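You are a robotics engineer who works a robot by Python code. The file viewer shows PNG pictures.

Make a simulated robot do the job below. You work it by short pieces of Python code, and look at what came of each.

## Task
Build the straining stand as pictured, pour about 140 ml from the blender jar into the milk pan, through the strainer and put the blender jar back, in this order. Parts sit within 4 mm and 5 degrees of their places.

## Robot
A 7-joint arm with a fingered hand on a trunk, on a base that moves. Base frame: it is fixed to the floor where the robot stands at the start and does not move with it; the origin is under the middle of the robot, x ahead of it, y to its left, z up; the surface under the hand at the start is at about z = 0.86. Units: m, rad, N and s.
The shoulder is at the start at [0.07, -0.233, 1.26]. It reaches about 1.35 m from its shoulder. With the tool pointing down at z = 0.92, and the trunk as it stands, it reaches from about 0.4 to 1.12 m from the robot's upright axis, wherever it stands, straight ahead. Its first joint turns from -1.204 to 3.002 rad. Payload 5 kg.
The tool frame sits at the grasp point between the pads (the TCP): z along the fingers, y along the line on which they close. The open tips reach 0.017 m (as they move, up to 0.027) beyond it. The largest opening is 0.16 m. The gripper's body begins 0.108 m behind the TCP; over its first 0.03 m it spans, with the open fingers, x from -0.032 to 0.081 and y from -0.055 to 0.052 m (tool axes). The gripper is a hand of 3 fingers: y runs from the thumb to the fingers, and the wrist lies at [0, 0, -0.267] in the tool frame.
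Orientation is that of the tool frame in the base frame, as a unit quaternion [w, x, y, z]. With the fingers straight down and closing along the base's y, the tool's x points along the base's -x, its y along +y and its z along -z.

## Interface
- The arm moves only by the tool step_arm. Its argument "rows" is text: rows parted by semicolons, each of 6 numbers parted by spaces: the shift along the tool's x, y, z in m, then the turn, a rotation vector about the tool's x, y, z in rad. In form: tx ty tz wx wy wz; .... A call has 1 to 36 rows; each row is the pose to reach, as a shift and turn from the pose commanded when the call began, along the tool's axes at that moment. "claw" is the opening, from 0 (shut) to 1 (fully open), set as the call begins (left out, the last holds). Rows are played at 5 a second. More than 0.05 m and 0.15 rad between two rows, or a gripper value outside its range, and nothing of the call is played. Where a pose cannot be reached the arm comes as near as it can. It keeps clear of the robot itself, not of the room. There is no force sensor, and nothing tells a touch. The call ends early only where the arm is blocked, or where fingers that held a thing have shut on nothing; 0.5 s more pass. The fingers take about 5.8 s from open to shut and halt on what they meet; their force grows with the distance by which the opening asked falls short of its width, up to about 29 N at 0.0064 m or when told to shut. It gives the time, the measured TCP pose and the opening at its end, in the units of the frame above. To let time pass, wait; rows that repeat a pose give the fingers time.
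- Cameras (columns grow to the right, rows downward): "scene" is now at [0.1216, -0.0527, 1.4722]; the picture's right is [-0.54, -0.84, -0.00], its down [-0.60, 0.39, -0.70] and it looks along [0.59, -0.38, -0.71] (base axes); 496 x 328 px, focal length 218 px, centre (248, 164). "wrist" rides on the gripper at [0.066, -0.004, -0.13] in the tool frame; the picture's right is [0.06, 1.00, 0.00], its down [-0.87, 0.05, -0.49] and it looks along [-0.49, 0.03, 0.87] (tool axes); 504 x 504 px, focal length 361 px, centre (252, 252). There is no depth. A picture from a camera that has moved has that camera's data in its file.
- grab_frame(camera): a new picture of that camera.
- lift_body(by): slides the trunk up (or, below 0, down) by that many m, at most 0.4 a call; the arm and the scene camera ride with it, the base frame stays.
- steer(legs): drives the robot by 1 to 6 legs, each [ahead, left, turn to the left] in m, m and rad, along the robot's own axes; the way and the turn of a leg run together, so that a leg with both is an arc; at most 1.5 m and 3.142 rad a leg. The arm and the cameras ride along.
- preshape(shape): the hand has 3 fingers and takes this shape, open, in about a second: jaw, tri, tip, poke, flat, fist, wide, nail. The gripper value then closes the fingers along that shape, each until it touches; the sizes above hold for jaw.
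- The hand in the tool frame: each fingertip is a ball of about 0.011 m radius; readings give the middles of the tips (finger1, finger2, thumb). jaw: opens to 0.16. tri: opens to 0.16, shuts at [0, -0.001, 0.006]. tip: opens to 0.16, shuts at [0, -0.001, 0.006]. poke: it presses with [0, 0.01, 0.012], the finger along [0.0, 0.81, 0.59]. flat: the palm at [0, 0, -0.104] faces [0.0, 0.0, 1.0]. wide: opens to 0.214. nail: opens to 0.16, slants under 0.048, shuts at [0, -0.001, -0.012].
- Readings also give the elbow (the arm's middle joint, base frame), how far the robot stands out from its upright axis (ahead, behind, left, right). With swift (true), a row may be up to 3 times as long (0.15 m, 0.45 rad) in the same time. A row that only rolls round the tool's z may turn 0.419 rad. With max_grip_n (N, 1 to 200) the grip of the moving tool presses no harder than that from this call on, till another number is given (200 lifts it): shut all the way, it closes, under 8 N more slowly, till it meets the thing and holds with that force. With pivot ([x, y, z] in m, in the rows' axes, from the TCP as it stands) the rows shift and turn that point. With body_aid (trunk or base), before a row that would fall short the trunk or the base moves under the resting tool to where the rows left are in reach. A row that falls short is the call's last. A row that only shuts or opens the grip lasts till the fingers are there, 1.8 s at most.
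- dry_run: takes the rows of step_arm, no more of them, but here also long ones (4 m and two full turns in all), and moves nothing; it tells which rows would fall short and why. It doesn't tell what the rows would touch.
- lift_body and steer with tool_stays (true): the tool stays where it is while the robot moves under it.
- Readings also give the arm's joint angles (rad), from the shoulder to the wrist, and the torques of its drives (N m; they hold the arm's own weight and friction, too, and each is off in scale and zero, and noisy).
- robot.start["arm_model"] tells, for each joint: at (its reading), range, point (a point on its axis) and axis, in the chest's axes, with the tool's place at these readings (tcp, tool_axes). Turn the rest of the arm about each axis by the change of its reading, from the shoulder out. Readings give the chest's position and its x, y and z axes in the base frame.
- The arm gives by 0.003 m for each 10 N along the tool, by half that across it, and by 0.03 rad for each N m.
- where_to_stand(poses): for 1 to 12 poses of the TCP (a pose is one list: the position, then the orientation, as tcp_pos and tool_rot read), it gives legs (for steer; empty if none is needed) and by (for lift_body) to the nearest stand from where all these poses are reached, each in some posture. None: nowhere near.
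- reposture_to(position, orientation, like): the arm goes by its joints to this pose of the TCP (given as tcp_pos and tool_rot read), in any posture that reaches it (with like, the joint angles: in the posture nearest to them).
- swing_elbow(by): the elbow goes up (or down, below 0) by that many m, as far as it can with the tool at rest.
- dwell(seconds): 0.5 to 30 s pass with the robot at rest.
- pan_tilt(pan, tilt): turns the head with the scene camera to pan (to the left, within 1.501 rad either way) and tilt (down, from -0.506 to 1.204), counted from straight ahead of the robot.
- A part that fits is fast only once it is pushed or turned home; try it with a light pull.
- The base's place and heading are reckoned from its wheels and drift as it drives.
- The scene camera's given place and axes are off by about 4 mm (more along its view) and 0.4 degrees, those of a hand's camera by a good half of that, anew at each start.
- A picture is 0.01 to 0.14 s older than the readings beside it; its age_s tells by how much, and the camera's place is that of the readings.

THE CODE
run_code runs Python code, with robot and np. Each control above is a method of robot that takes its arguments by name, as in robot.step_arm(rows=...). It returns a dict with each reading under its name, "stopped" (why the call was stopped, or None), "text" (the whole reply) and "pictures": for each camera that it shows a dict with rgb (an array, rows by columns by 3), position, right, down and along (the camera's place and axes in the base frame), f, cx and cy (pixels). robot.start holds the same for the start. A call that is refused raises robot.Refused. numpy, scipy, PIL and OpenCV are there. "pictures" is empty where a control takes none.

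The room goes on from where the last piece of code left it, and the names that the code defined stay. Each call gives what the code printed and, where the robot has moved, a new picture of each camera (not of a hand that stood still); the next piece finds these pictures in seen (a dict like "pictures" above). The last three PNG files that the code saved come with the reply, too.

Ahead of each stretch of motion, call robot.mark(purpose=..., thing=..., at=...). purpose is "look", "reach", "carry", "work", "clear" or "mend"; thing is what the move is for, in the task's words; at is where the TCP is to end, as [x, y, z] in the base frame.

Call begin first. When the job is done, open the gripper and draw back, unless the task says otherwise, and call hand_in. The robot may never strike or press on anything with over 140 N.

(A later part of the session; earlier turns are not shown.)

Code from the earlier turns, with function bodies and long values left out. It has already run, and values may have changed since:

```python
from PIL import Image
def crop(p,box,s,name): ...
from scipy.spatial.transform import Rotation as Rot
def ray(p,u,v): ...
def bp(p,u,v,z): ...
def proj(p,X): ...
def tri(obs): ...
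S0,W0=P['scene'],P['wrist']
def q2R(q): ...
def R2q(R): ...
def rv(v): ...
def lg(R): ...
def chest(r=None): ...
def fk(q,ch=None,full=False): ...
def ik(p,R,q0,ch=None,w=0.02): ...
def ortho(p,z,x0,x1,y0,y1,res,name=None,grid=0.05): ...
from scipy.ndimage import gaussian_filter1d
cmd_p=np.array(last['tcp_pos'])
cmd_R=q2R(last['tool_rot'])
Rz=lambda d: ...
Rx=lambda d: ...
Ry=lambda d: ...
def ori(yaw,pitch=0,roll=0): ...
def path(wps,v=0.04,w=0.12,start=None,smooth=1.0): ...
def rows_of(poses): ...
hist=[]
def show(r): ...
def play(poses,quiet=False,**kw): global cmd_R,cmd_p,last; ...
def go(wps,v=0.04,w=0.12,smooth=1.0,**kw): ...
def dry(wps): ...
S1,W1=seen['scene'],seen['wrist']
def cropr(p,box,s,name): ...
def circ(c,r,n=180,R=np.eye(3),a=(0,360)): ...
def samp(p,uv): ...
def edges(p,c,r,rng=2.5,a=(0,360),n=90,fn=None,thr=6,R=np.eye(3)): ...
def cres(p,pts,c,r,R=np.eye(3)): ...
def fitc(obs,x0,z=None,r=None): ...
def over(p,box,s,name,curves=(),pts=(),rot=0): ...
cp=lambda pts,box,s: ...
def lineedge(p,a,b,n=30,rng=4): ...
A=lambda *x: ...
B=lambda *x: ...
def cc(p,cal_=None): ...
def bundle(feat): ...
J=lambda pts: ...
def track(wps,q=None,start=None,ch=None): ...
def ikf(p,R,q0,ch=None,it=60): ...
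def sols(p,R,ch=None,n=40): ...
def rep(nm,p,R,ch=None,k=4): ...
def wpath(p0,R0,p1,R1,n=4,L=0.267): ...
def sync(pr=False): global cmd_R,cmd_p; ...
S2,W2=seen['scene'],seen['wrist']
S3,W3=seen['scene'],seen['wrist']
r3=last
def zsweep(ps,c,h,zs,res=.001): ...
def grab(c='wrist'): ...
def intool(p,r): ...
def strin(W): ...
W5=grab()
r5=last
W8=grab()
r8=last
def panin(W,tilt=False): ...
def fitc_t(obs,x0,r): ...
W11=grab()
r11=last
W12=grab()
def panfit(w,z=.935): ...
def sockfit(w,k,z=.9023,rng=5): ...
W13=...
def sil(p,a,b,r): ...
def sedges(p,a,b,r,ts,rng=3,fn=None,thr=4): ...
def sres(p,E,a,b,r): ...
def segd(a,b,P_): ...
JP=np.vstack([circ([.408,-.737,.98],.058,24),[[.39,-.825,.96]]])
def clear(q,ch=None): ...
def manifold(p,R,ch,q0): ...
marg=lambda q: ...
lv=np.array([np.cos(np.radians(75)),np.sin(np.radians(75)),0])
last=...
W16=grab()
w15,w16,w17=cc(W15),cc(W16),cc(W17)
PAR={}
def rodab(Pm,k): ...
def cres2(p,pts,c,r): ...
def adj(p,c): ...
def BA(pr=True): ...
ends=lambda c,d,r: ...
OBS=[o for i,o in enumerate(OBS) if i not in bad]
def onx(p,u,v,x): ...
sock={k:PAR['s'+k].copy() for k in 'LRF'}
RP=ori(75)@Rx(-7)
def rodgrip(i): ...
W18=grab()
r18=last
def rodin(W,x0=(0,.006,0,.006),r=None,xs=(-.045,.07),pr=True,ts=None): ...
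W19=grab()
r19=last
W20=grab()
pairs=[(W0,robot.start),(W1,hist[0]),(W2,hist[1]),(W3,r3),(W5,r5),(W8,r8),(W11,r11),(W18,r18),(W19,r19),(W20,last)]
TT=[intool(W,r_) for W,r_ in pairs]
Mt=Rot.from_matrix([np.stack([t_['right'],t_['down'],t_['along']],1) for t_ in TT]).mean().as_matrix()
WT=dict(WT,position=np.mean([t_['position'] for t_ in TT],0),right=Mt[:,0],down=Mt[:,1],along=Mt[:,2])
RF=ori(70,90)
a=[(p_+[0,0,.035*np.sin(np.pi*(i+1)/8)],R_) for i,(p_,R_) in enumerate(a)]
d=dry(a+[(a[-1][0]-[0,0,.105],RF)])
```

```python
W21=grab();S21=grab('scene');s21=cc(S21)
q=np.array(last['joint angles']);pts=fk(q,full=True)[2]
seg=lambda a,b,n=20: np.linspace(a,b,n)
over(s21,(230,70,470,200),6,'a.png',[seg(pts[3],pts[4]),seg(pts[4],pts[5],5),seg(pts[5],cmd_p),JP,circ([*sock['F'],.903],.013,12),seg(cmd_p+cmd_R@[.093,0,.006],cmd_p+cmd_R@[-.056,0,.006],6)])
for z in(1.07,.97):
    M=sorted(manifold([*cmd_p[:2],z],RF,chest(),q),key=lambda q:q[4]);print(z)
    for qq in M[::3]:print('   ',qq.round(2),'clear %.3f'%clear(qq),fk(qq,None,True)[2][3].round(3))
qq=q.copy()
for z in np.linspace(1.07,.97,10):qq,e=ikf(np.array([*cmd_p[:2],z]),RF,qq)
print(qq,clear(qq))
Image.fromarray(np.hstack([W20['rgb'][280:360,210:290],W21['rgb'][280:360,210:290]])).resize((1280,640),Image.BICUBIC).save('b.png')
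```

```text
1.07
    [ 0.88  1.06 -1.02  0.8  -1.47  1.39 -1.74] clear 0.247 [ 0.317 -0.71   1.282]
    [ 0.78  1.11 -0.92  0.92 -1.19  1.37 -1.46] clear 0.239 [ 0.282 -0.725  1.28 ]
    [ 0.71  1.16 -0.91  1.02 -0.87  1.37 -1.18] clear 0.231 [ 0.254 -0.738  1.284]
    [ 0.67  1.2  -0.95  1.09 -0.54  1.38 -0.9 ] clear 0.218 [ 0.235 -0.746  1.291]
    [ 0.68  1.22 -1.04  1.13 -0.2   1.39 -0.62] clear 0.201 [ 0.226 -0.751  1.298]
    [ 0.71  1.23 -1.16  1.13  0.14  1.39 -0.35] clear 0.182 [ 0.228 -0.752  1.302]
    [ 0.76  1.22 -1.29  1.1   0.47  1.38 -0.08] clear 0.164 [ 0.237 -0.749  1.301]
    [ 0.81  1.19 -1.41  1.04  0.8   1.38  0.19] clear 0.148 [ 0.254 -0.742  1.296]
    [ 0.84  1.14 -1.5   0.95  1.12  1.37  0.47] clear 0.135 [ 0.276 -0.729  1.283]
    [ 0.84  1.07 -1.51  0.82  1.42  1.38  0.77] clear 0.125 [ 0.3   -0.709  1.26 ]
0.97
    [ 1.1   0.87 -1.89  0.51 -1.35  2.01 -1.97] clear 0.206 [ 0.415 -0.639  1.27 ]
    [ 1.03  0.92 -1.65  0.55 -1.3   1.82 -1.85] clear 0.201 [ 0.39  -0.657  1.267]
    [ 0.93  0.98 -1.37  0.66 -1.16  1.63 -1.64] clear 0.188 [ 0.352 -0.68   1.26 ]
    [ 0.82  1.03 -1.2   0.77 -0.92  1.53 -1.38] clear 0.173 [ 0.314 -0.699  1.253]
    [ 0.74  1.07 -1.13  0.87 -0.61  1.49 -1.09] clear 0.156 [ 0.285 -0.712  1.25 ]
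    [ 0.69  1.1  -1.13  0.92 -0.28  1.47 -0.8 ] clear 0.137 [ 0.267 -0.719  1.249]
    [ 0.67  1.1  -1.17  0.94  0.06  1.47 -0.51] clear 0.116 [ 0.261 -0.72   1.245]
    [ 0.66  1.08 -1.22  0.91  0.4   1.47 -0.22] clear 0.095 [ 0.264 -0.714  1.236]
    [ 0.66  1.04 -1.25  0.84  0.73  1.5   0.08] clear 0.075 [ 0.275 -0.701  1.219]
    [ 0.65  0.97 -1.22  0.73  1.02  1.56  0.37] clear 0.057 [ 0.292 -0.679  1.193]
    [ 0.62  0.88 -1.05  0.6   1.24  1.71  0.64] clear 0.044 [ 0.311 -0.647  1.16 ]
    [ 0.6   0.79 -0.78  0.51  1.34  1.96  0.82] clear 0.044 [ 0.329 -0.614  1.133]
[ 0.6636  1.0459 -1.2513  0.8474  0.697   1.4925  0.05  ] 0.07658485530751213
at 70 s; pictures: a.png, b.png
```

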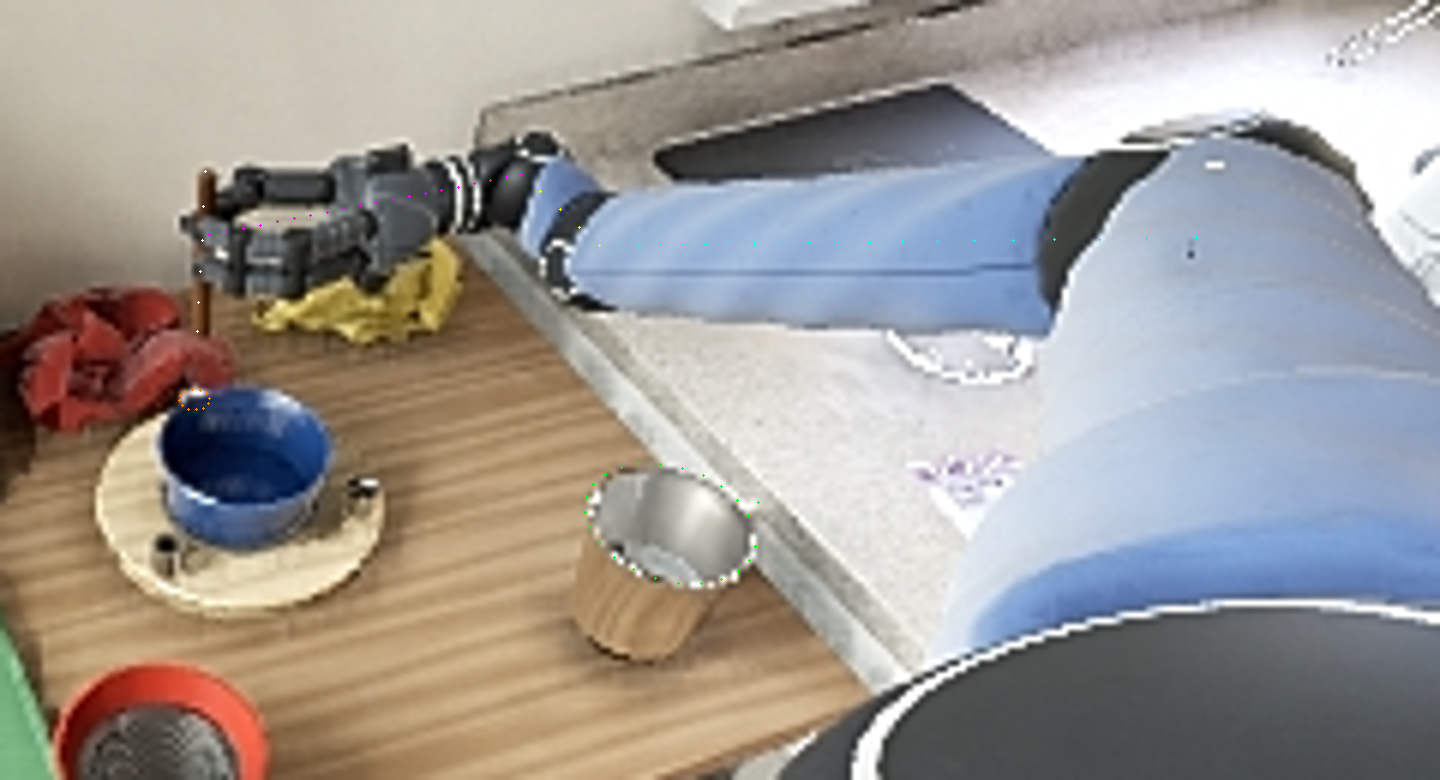

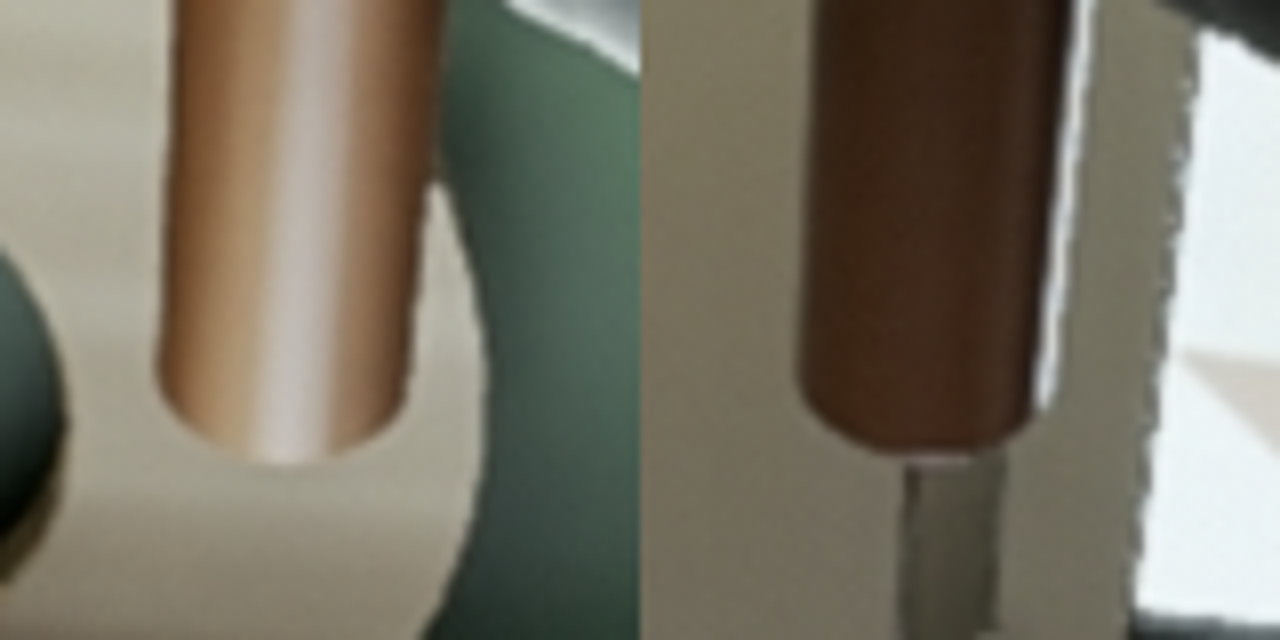

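```python
def pose(W=None,r=None):
    "TCP pose: mean of the reading and of the wrist camera's given place"
    r=r or last;w=cc(W or grab());M=np.stack([w['right'],w['down'],w['along']],1);Mt=np.stack([WT['right'],WT['down'],WT['along']],1)
    R=Rot.from_matrix([M@Mt.T,q2R(r['tool_rot'])]).mean().as_matrix()
    return (w['position']-R@WT['position']+np.array(r['tcp_pos']))/2,R
foot=np.array([.092,.0009,.0065])
RF=ori(74,90)
tp=np.r_[sock['F'],.913]-RF@foot
qq=np.array(last['joint angles'])
for p_,R_ in path([(tp,RF),(tp-[0,0,.036],RF)]):qq,e=ikf(p_,R_,qq)
print(qq,clear(qq),bp(w15,193,225,.88),bp(w15,80,212,.88),bp(w15,167,262,.87))
r=go([(tp,RF)],v=.015)
q=np.array(r['joint angles']);print(clear(q))
W22=grab();S22=grab('scene');p_,R_=pose(W22);print('foot',p_+R_@foot,'socket',sock['F']);rodin(W22)
over(cc(S22),(240,95,320,175),12,'a.png',[circ([*sock['F'],.903],.013,12),seg(p_+R_@foot,p_+R_@[-.056,0,.006],6),circ([*sock['L'],.903],.013,12),circ([*sock['R'],.903],.013,12),circ(PAR['pan'][:3],.0694,40)])
```

```text
[ 0.6851  1.0029 -1.2263  0.7685  0.6627  1.6095  0.0447] 0.08256572821538478 [ 0.8021 -0.6808  0.88  ] [ 0.753  -0.8239  0.88  ] [ 0.8567 -0.7381  0.87  ]
t 71.8 stopped None tcp [0.7712, -0.6061, 1.0054] err mm [-0.6 -0.4  0.4] rot err deg [ 0.15  0.21 -0.21] w 0.0113
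  q [0.73, 1.089, -1.295, 0.908, 0.675, 1.52, 0.065] tau [25.74, 33.65, 19.07, -0.25, 1.23, -0.11, -0.17] elbow [0.2694, -0.715, 1.2458]
  tips [[0.0146, 0.0172, 0.0066], [-0.0153, 0.0166, 0.0062], [-0.0001, -0.0163, 0.0042]] chest [0.0047, -0.0087, 1.4602] [0.0, -0.0021, -0.001]
0.11394407398538882
foot [ 0.772  -0.5983  0.9142] socket [ 0.7727 -0.5992]
rod y,z at tcp [ 0.5 10.6] at foot [1.4 9.3] res 0.17 119
at 72 s; pictures: scene, wrist, a.png
```

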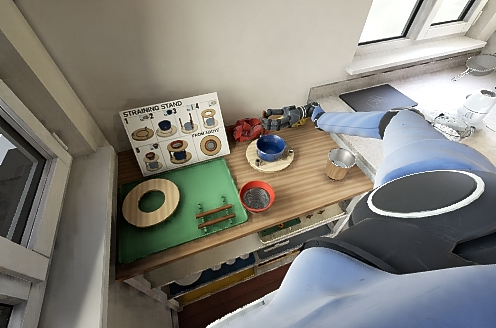

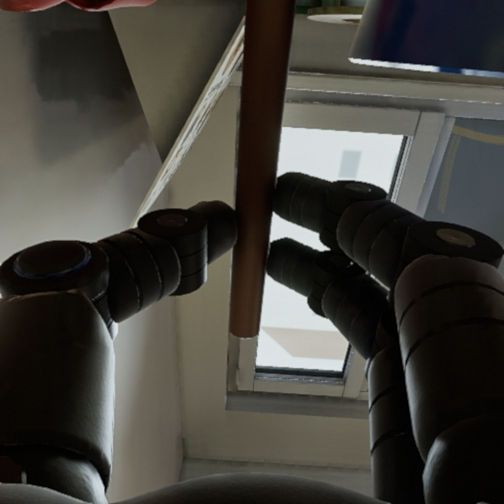

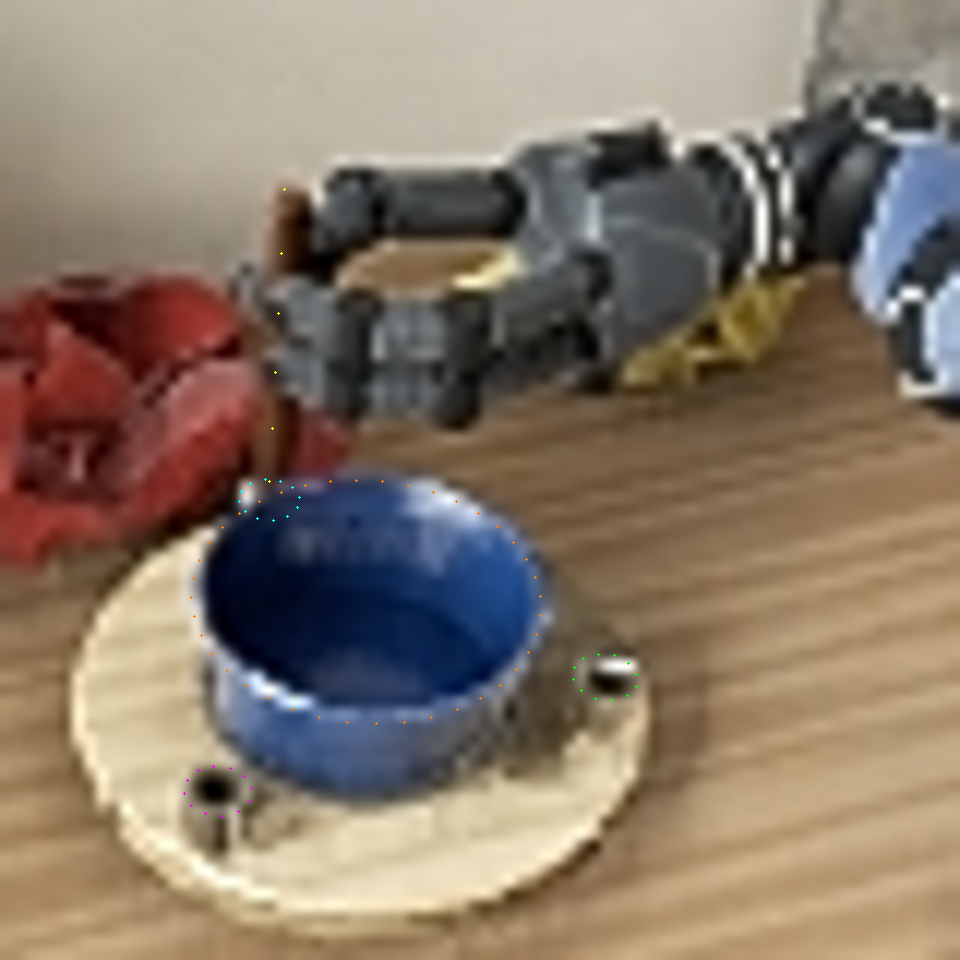

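```python
gam=lambda p,g=.5: dict(p,rgb=(255*(p['rgb']/255.)**g).astype('u1'))
w22=cc(W22)
rc=PAR['ringo']
over(gam(w22),(280,0,504,100),6,'a.png',[circ(PAR['pan'][:3],.0694,200),circ(rc[:3],rc[3],60)]+[circ(rc[:3]*[1,1,0]+[.098*np.cos(a),.098*np.sin(a),.863],.012,12) for a in np.radians([105,225,345])],rot=180)
over(gam(w22),(130,0,300,230),5,'b.png',[np.array([PAR['cardline'],PAR['above']])],rot=180)
```

```text
at 72 s; pictures: a.png, b.png
```

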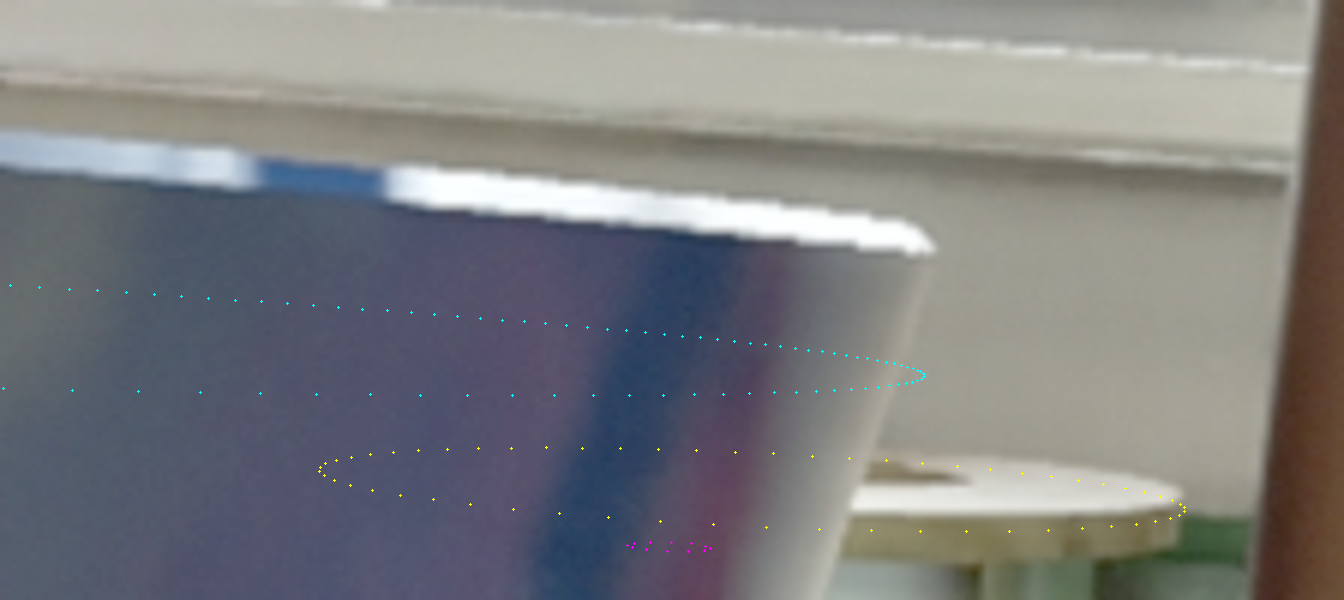

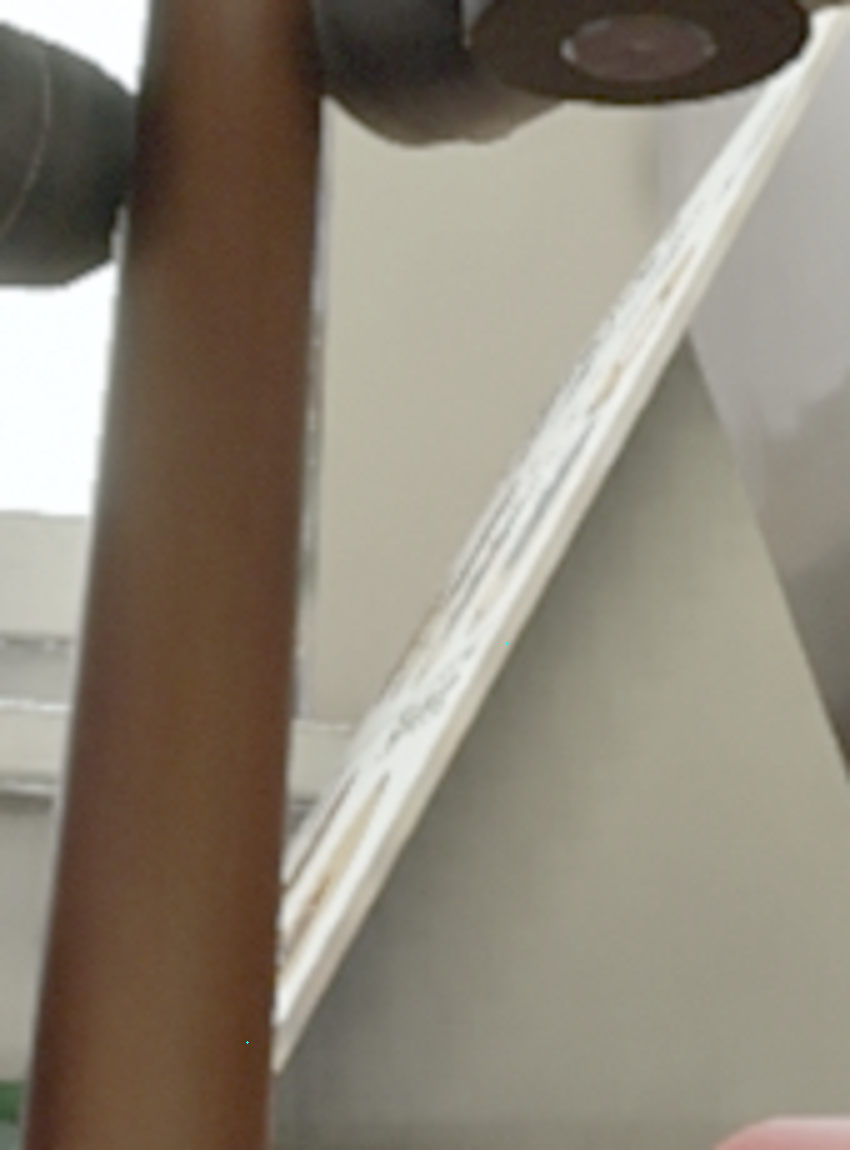

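```python
un=lambda pts,box,s: np.array(box[2:])-np.array(pts,float)/s
bx=(280,0,504,100)
OBS.append(('circ2','pan',W22,un([(935,251),(850,246),(700,229),(400,204),(100,173)],bx,6)))
OBS.append(('circ2','ringo',W22,un([(1183,494),(1120,511),(1000,517),(880,516),(1050,464),(920,452)],bx,6)))
_c2=cres2
def cres2(p,pts,c,r):
    if p['position'][2]-c[2]>.08:return _c2(p,pts,c,r)
    az=np.degrees(np.arctan2(*(p['position']-c)[[1,0]]))
    if r<.1:
        uv=proj(p,circ(c,r,400,a=(az-75,az+75)))
    else: uv=proj(p,circ(c,r,720))
    j=np.clip(np.argmin(((pts[:,None]-uv[None])**2).sum(-1),1),1,len(uv)-2)
    t=uv[j+1]-uv[j-1];t/=np.linalg.norm(t,axis=1)[:,None];e=pts-uv[j];o=e[:,0]*t[:,1]-e[:,1]*t[:,0]
    ex=pts[0]-uv[np.argmin(uv[:,0])]
    return np.r_[ex,o[1:]]
C=BA()
def setWT():
    global WT
    TT=[intool(W,r_) for W,r_ in pairs];Mt=Rot.from_matrix([np.stack([t_['right'],t_['down'],t_['along']],1) for t_ in TT]).mean().as_matrix()
    WT=dict(WT,position=np.mean([t_['position'] for t_ in TT],0),right=Mt[:,0],down=Mt[:,1],along=Mt[:,2]);print(WT['position'])
setWT()
over(gam(C[id(W22)]),bx,6,'a.png',[circ(PAR['pan'][:3],PAR['pan'][3],200),circ(PAR['ringo'][:3],PAR['ringo'][3],60)],rot=180)
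tips=np.array([[.015,.0905,.0062],[-.015,.0905,.0062],[0,-.0921,.0052]])
over(gam(dict(WT,rgb=W13['rgb'])),(0,160,504,310),3,'b.png',[ends(t_,t_-WT['position'],.011) for t_ in tips])
rodin(W18);rodin(W20)
```

```text
cal [ 0.0008  0.0002 -0.0038 -0.0005 -0.0015 -0.001 ] sd [0.0008 0.001  0.0008 0.0015 0.0015 0.0013]
rod0 [ 0.5395 -0.0045] [0.0008 0.0026]
rod1 [ 0.5848 -0.0044] [0.0008 0.0026]
rod2 [ 0.6301 -0.0021] [0.0008 0.002 ]
rodzr [0.8791 0.0079] [0.001 0.   ]
ringo [0.7438 0.0032 0.8895 0.1135] [0.001  0.001  0.0013 0.0005]
sockzr [0.9069] [0.0011]
pan [ 0.6767 -0.5718  0.9401  0.0688] [0.0006 0.0009 0.0009 0.0003]
sL [ 0.6514 -0.4792] [0.0007 0.0009]
sR [ 0.6085 -0.6426] [0.0008 0.0009]
sF [ 0.7721 -0.5985] [0.0009 0.001 ]
cardBR [ 0.8014 -0.4158  0.8687] [0.0013 0.001  0.0017]
above [ 0.8537 -0.3426  0.9222] [0.0014 0.0011 0.0016]
cardline [ 0.8722 -0.4232  0.9862] [0.0014 0.0011 0.0014]
[0.3, 0.4, 0.7, 0.4, 0.3, 0.3, 0.5, 0.3, 0.3, 0.3, 0.4, 0.5, 0.3, 0.1, 0.3, 0.1, 0.1, 0.2, 0.4, 0.4, 0.3, 0.2, 0.8, 0.1, 0.2, 0.2, 0.1, 0.1, 0.2, 0.3, 0.6, 0.5, 0.9, 0.7, 1.3, 1.1, 0.6, 0.4]
[[-0.3 -0.1 -0.2  0.5 -1.1 -0.2]
 [ 0.3  0.   0.  -0.   1.7 -0.2]
 [-0.4  0.1 -0.3  0.3 -1.3  0.6]
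 [ 0.2  0.3  0.3 -0.4  0.3  0.1]
 [ 0.1  0.2 -0.1 -1.2  0.5  0.1]
 [ 0.  -0.1  0.   0.2  0.1  0. ]
 [ 0.2  0.1  0.1 -0.2  0.2  0.1]
 [-0.2  0.1 -0.2 -0.2 -0.3 -0.1]
 [-0.2 -0.4  0.1  0.9 -0.4 -0.1]
 [ 0.2 -0.1  0.3 -0.   0.4 -0.1]
 [-0.1 -0.1 -0.  -0.1 -0.3 -0.2]]
[ 0.068  -0.003  -0.1336]
rod y,z at tcp [2.2 4.4] at foot [2.  5.1] res 0.15 120
rod y,z at tcp [1.1 3.7] at foot [1.4 2.5] res 0.11 120
at 72 s; pictures: a.png, b.png
```

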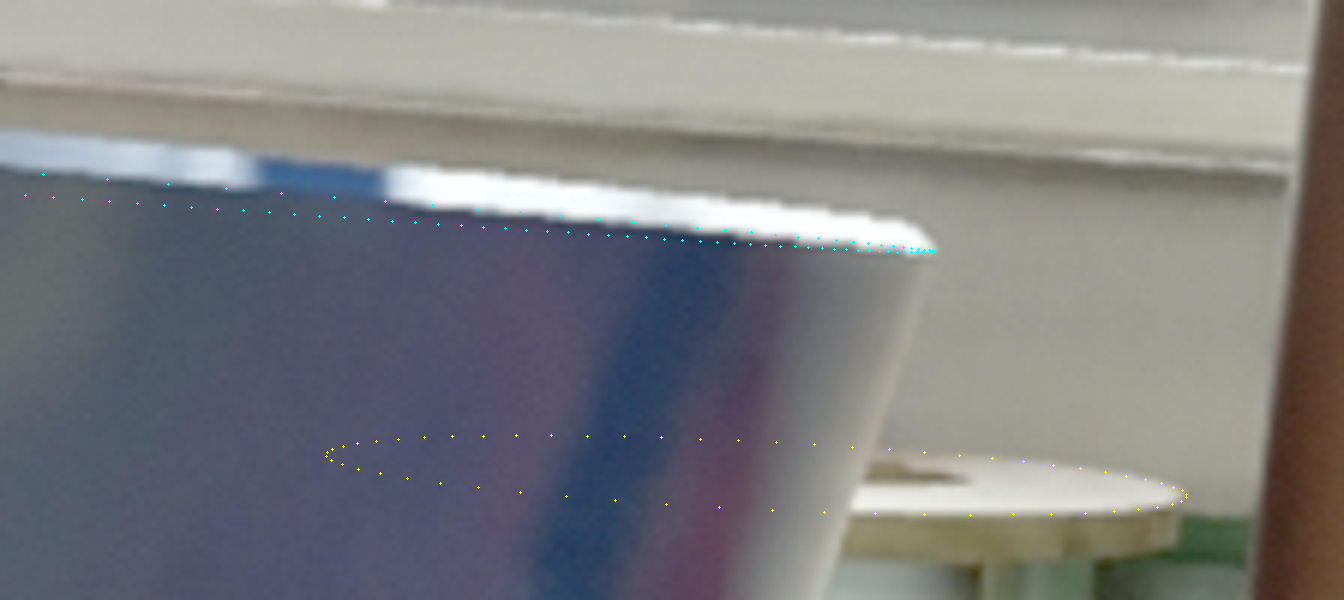

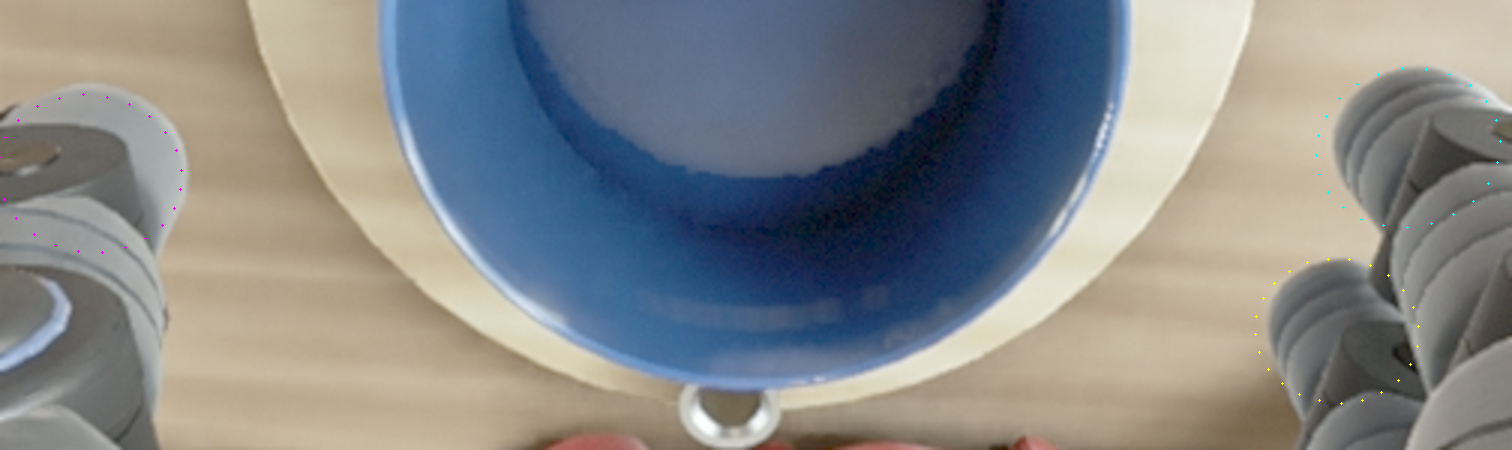

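```python
sock={k:PAR['s'+k].copy() for k in 'LRF'};ZS=.907
foot=np.array([.092,.0013,.0038])
p_,R_=pose(W22);f_=p_+R_@foot;print(f_,sock['F'])
d=np.r_[sock['F']-f_[:2],0];base_cmd=cmd_p+d-[0,0,f_[2]]
robot.mark(purpose='work',thing='first rod into the far socket',at=list(map(float,base_cmd+[0,0,.883])))
r=go([(base_cmd+[0,0,.911],RF,.003),(base_cmd+[0,0,.897],RF,.0035)])
W23=grab();p_,R_=pose(W23);print('foot',p_+R_@foot);rodin(W23)
def cmpw(Ws,box=(200,0,330,360),s=3,name='a.png'):
    im=np.hstack([gam(W,.6)['rgb'][box[1]:box[3],box[0]:box[2]] for W in Ws]);Image.fromarray(im).resize((im.shape[1]*s,im.shape[0]*s),Image.BICUBIC).save(name)
cmpw([W22,W23])
```

```text
[ 0.7708 -0.6008  0.9142] [ 0.7721 -0.5985]
t 73.7 stopped None tcp [0.7732, -0.6019, 0.9889] err mm [0.1 1.5 1.1] rot err deg [-0.08  0.24 -0.21] w 0.0113
  q [0.719, 1.065, -1.293, 0.876, 0.672, 1.529, 0.051] tau [27.1, 34.89, 18.39, 0.48, 1.29, -0.14, -0.23] elbow [0.2773, -0.7082, 1.2359]
  tips [[0.0145, 0.0159, 0.0065], [-0.0153, 0.0166, 0.0062], [-0.0001, -0.0163, 0.0042]] chest [0.0048, -0.0086, 1.4602] [0.0, -0.0021, -0.001]
foot [ 0.7726 -0.5978  0.8969]
rod y,z at tcp [1.1 7.4] at foot [1.6 3.2] res 0.17 115
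at 74 s; pictures: scene, wrist, a.png
```

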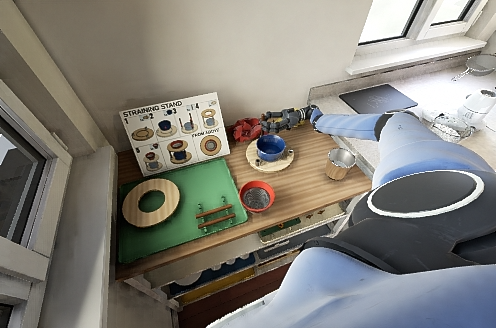

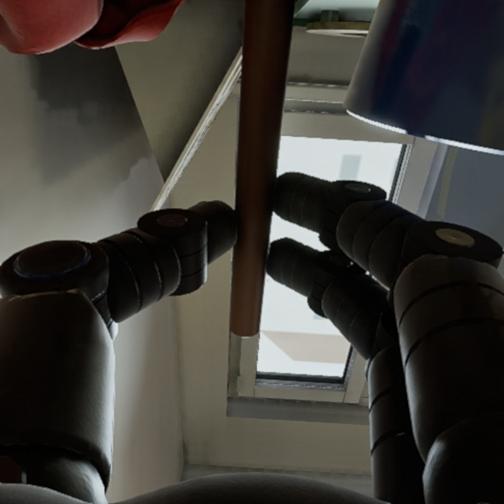

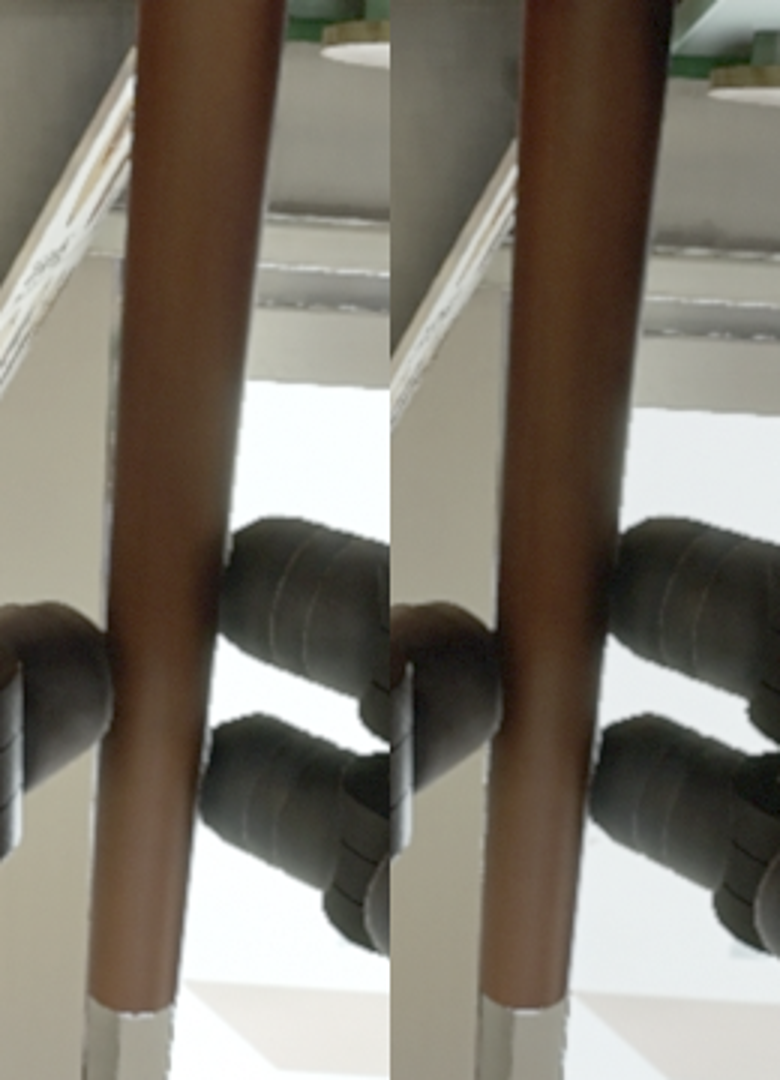

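```python
def force(r,r0):
    q=np.array(r['joint angles']);pp,RR,pts,ax=fk(q,None,True);Jv=np.cross(ax,pp-pts);sg=np.array([1,1,1,.6,.1,.1,.1])
    return -np.linalg.lstsq(Jv/sg[:,None],(np.array(r['joint torques'])-r0['joint torques'])/sg,rcond=None)[0].round(1)
def rodend(W,u=245):
    s=np.arange(300,400,.1);V=np.mean([samp(W,np.stack([np.full_like(s,u+k),s],1)) for k in(-4,-2,0,2,4)],0);ch=V[:,0]/V.sum(1)
    g=gaussian_filter1d(ch,8,order=1);return round(s[np.argmin(g)],1)
rfree=last
r=go([(base_cmd+[0,0,.879],RF,.004)])
W24=grab();p_,R_=pose(W24);print('foot',p_+R_@foot,force(r,rfree),rodend(W23),rodend(W24))
over(gam(cc(W24)),(150,0,400,120),5,'a.png',[circ([*sock['F'],ZS],.013,40)],rot=180)
```

```text
t 75.5 stopped None tcp [0.7746, -0.6035, 0.9729] err mm [ 1.5 -0.1  3.1] rot err deg [ 0.08  0.16 -0.28] w 0.0112
  q [0.702, 1.031, -1.265, 0.824, 0.658, 1.56, 0.035] tau [24.69, 33.35, 14.77, -0.96, 0.94, -0.2, -0.23] elbow [0.2827, -0.6968, 1.2224]
  tips [[0.0153, 0.0168, 0.0073], [-0.0153, 0.0166, 0.0062], [-0.0001, -0.0168, 0.0047]] chest [0.006, -0.0088, 1.4596] [0.0, -0.0021, -0.001]
foot [ 0.7745 -0.5995  0.8814] [-0.2  0.6  4.4] 335.8 341.8
at 76 s; pictures: scene, wrist, a.png
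```

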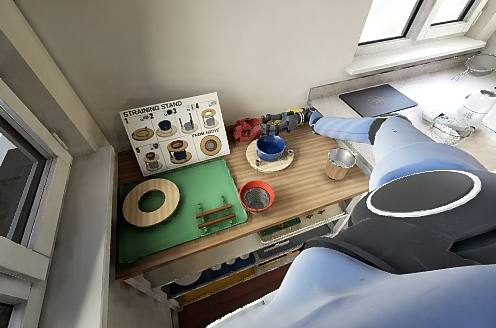

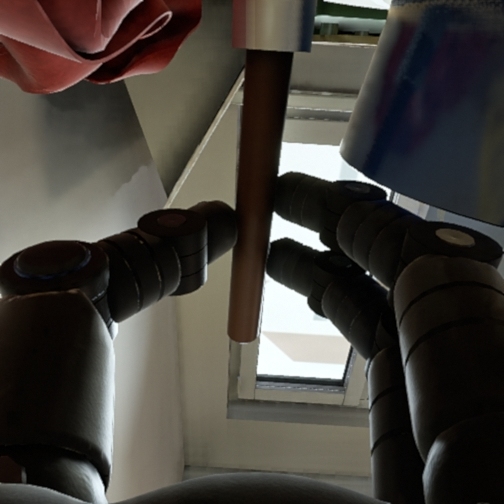

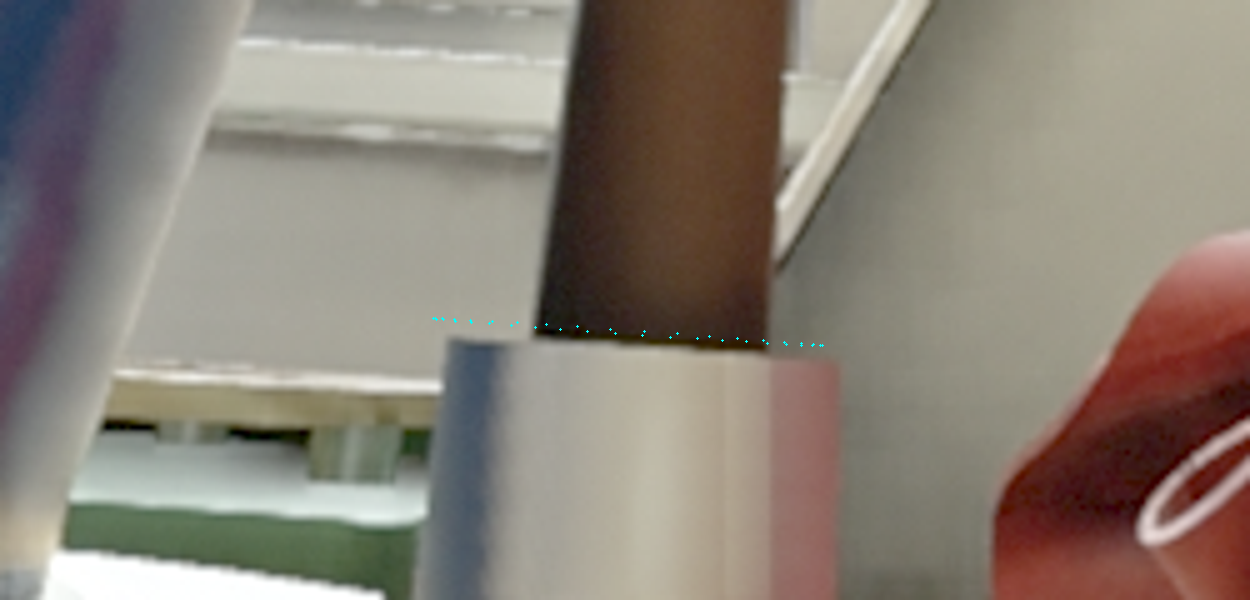

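```python
def onz(p,u,v,z): return bp(p,u,v,z)
print('rod top x in hand',[onz(WT,245,v,.0038-.0079).round(4) for v in(rodend(W20),rodend(W22),rodend(W23),rodend(W24))],'socket top',onz(WT,271,50.5,.0038-.013))
w16=C[id(W16)];w18=C[id(W18)];w1=C[id(W1)];w20=cc(W20)
print('right ends l',[round(bp(w16,*cp(u,(220,0),6),.879)@lv,4) for u in((247,91),(553,114),(862,137))],bp(w20,330.5,9.5,.879)@lv)
print('left ends l (top edge)',[round(bp(w16,*cp(u,(220,0),6),.8865)@lv,4) for u in((187,1105),(440,1121),(690,1137))],bp(w18,249,336.3,.8865)@lv)
print('w1',[(round(bp(w1,*cp(a,(200,50),7),.883)@lv,4),round(bp(w1,*cp(b,(200,50),7),.886)@lv,4)) for a,b in[((168,233),(1041,292)),((161,507),(991,560)),((155,757),(944,803))]])
w24=cc(W24);print('socket top z',pose(W24)[0][2]-onz(WT,271,50.5,-.009)[0])
w12=cc(W12);c=sockfit(w12,'L',z=.906,rng=3)[0][:2]
over(gam(w12),(395,60,504,165),9,'a.png',[circ([*c,.906],.013,40),circ([*c,.904],.0081,40),circ([*c,.882],.0081,40),circ([*c,.882],.013,40),circ([*c,.886],.0081,40)])
cmpw([W23,W24],name='b.png')
```

```text
rod top x in hand [array([-0.0844,  0.0026, -0.0041]), array([-0.0518,  0.0009, -0.0041]), array([-0.0511,  0.0009, -0.0041]), array([-0.0549,  0.0011, -0.0041])] socket top [ 0.0676  0.0025 -0.0092]
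right ends l [np.float64(-0.1121), np.float64(-0.1121), np.float64(-0.1121)] -0.11237724113417759
left ends l (top edge) [np.float64(0.0384), np.float64(0.0385), np.float64(0.0387)] 0.03699532044107161
w1 [(np.float64(-0.1114), np.float64(0.039)), (np.float64(-0.1113), np.float64(0.0389)), (np.float64(-0.1112), np.float64(0.0385))]
socket top z 0.9057249633708964
at 76 s; pictures: a.png, b.png
```

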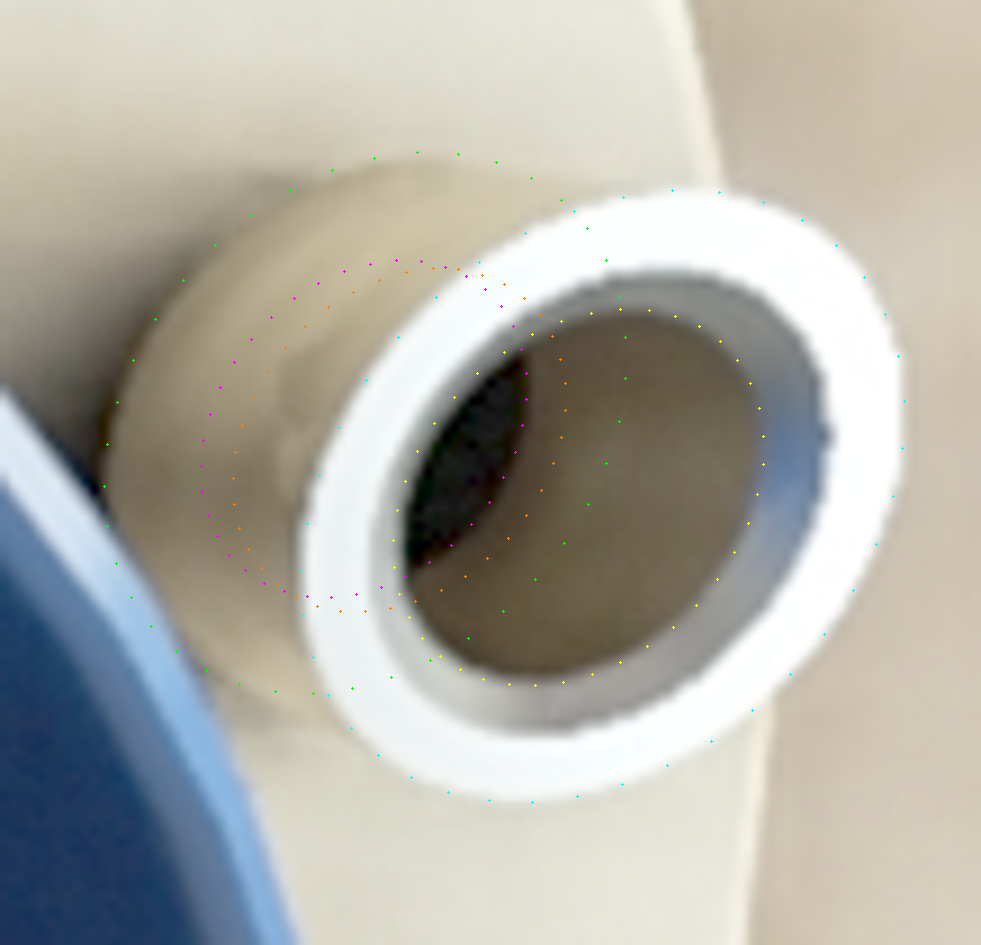

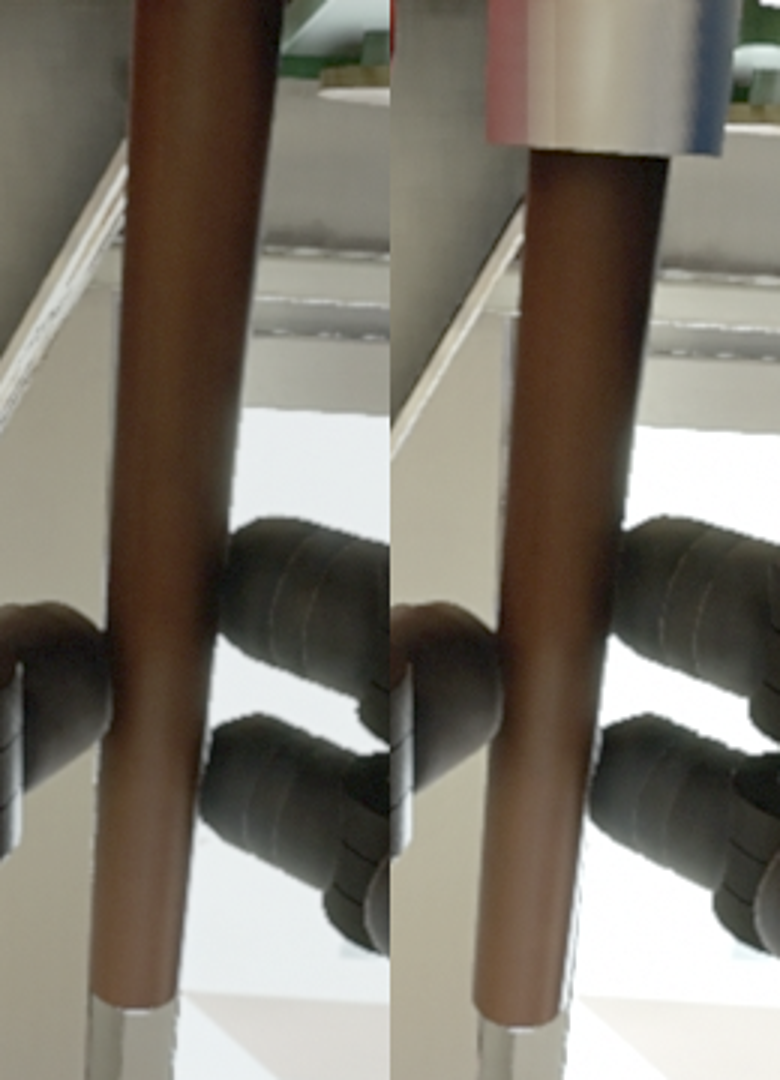

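```python
def socktop(W,us=(255,265,275,285)):
    s=np.arange(3,75,.1);V=np.mean([samp(W,np.stack([np.full_like(s,u),s],1)) for u in us],0).sum(1);return round(s[np.argmin(gaussian_filter1d(V,8,order=1))],1)
def exposed(W): return round(onz(WT,270,socktop(W),-.009)[0]-onz(WT,245,rodend(W),-.004)[0],4),socktop(W),rodend(W)
print(exposed(W24))
r=go([(base_cmd+[0,0,.885],RF,.003)],max_grip_n=7)
W25=grab();print(exposed(W25),force(r,rfree),pose(W25)[0]);cmpw([W24,W25])
```

```text
(np.float64(0.1226), np.float64(50.5), np.float64(341.8))
t 76.8 stopped None tcp [0.7728, -0.6026, 0.977] err mm [-0.3  0.8  1.2] rot err deg [ 0.02  0.11 -0.21] w 0.0136
  q [0.705, 1.044, -1.272, 0.841, 0.663, 1.552, 0.038] tau [26.46, 34.83, 18.59, -0.49, 1.19, 0.06, -0.26] elbow [0.283, -0.6963, 1.2259]
  tips [[0.015, 0.0172, 0.0058], [-0.0153, 0.0166, 0.0062], [0.0002, -0.0169, 0.0042]] chest [0.0062, -0.0091, 1.4596] [0.0, -0.0021, -0.001]
(np.float64(0.1274), np.float64(32.4), np.float64(342.0)) [0.9 0.8 0.8] [ 0.7723 -0.6027  0.9771]
at 77 s; pictures: scene, wrist, a.png
```

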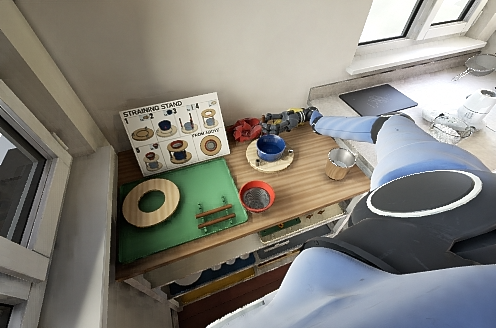

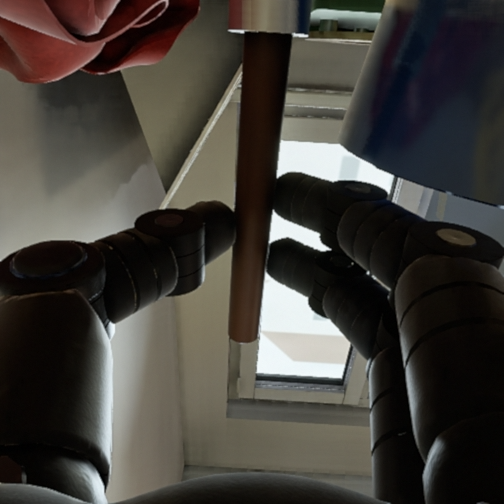

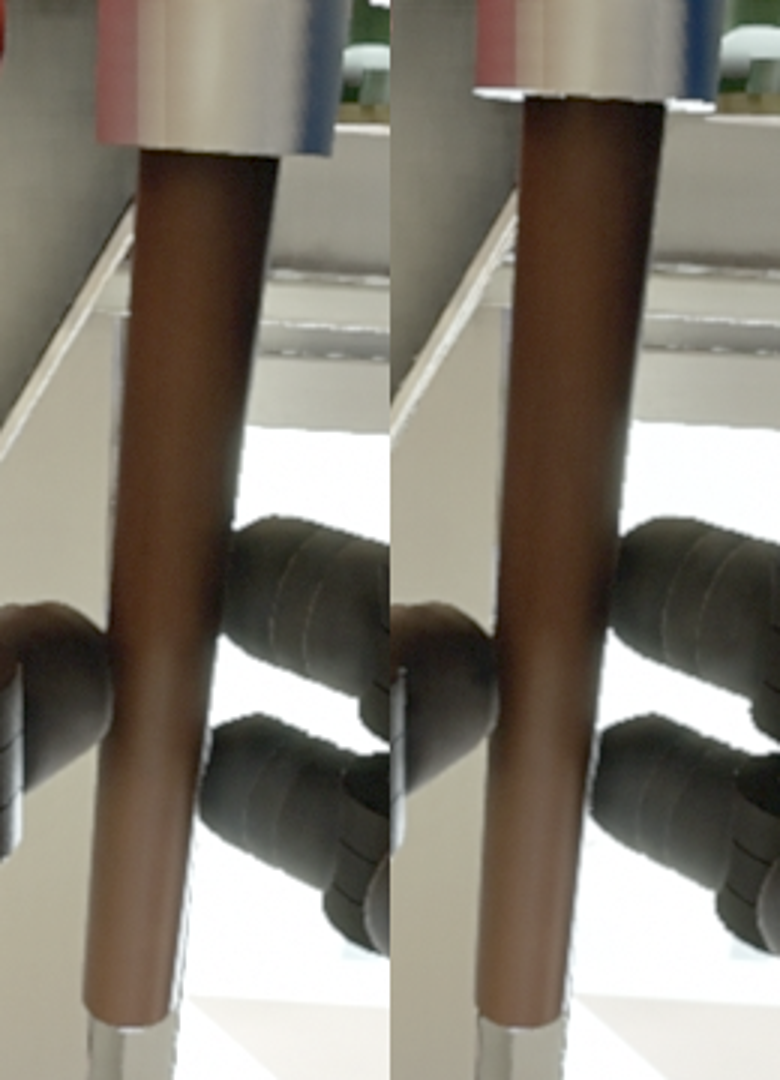

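```python
r=play([(cmd_p,RF)]*3+[(base_cmd+[0,0,z],RF) for z in(.882,.879,.876,.875)],max_grip_n=29)
W26=grab();print(exposed(W26),force(r,rfree),pose(W26)[0]);cmpw([W24,W26])
```

```text
t 78.7 stopped None tcp [0.7752, -0.6039, 0.9708] err mm [ 2.1 -0.5  5. ] rot err deg [ 0.23 -0.03 -0.33] w 0.0126
  q [0.696, 1.021, -1.251, 0.808, 0.651, 1.573, 0.028] tau [18.64, 31.4, 7.02, -2.46, 0.27, 0.22, -0.29] elbow [0.287, -0.6927, 1.2199]
  tips [[0.0146, 0.0168, 0.0062], [-0.0153, 0.0166, 0.0062], [-0.0001, -0.0158, 0.0042]] chest [0.0036, -0.0074, 1.4597] [0.0, -0.0021, -0.001]
(np.float64(0.1235), np.float64(51.9), np.float64(343.8)) [ 1.3  0.9 13.1] [ 0.7756 -0.6037  0.9711]
at 79 s; pictures: scene, wrist, a.png
```

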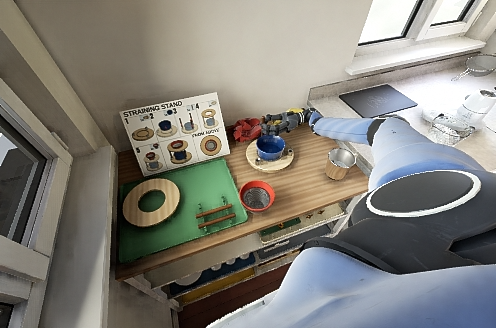

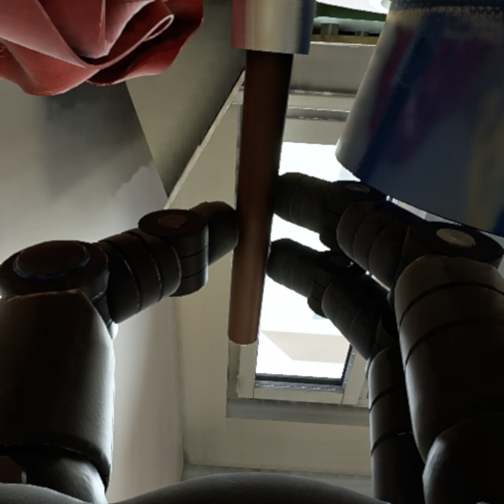

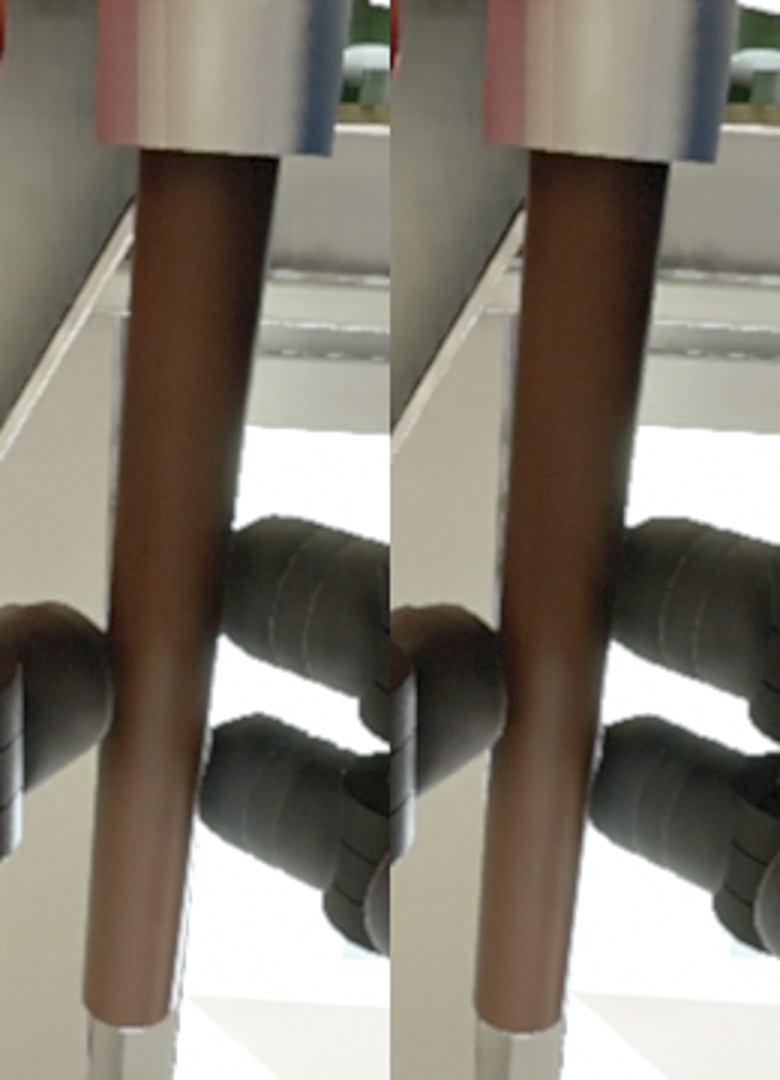

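```python
r=go([(base_cmd+[0,0,.8845],RF,.004)],max_grip_n=7)
W27=grab();print(exposed(W27),force(r,rfree),pose(W27)[0]);cmpw([W24,W26,W27])
```

```text
t 80.0 stopped None tcp [0.7728, -0.6018, 0.9756] err mm [-0.3  1.6  0.3] rot err deg [ 0.03  0.23 -0.33] w 0.0123
  q [0.705, 1.044, -1.274, 0.843, 0.66, 1.552, 0.037] tau [27.36, 35.18, 18.09, -0.17, 1.28, -0.07, -0.24] elbow [0.2799, -0.7011, 1.2282]
  tips [[0.0153, 0.0165, 0.0072], [-0.0153, 0.017, 0.0054], [0.0004, -0.0171, 0.004]] chest [0.0054, -0.0095, 1.4594] [0.0, -0.0021, -0.001]
(np.float64(0.1264), np.float64(35.2), np.float64(341.5)) [0.4 0.7 0.1] [ 0.773  -0.6024  0.9761]
at 80 s; pictures: scene, wrist, a.png
```

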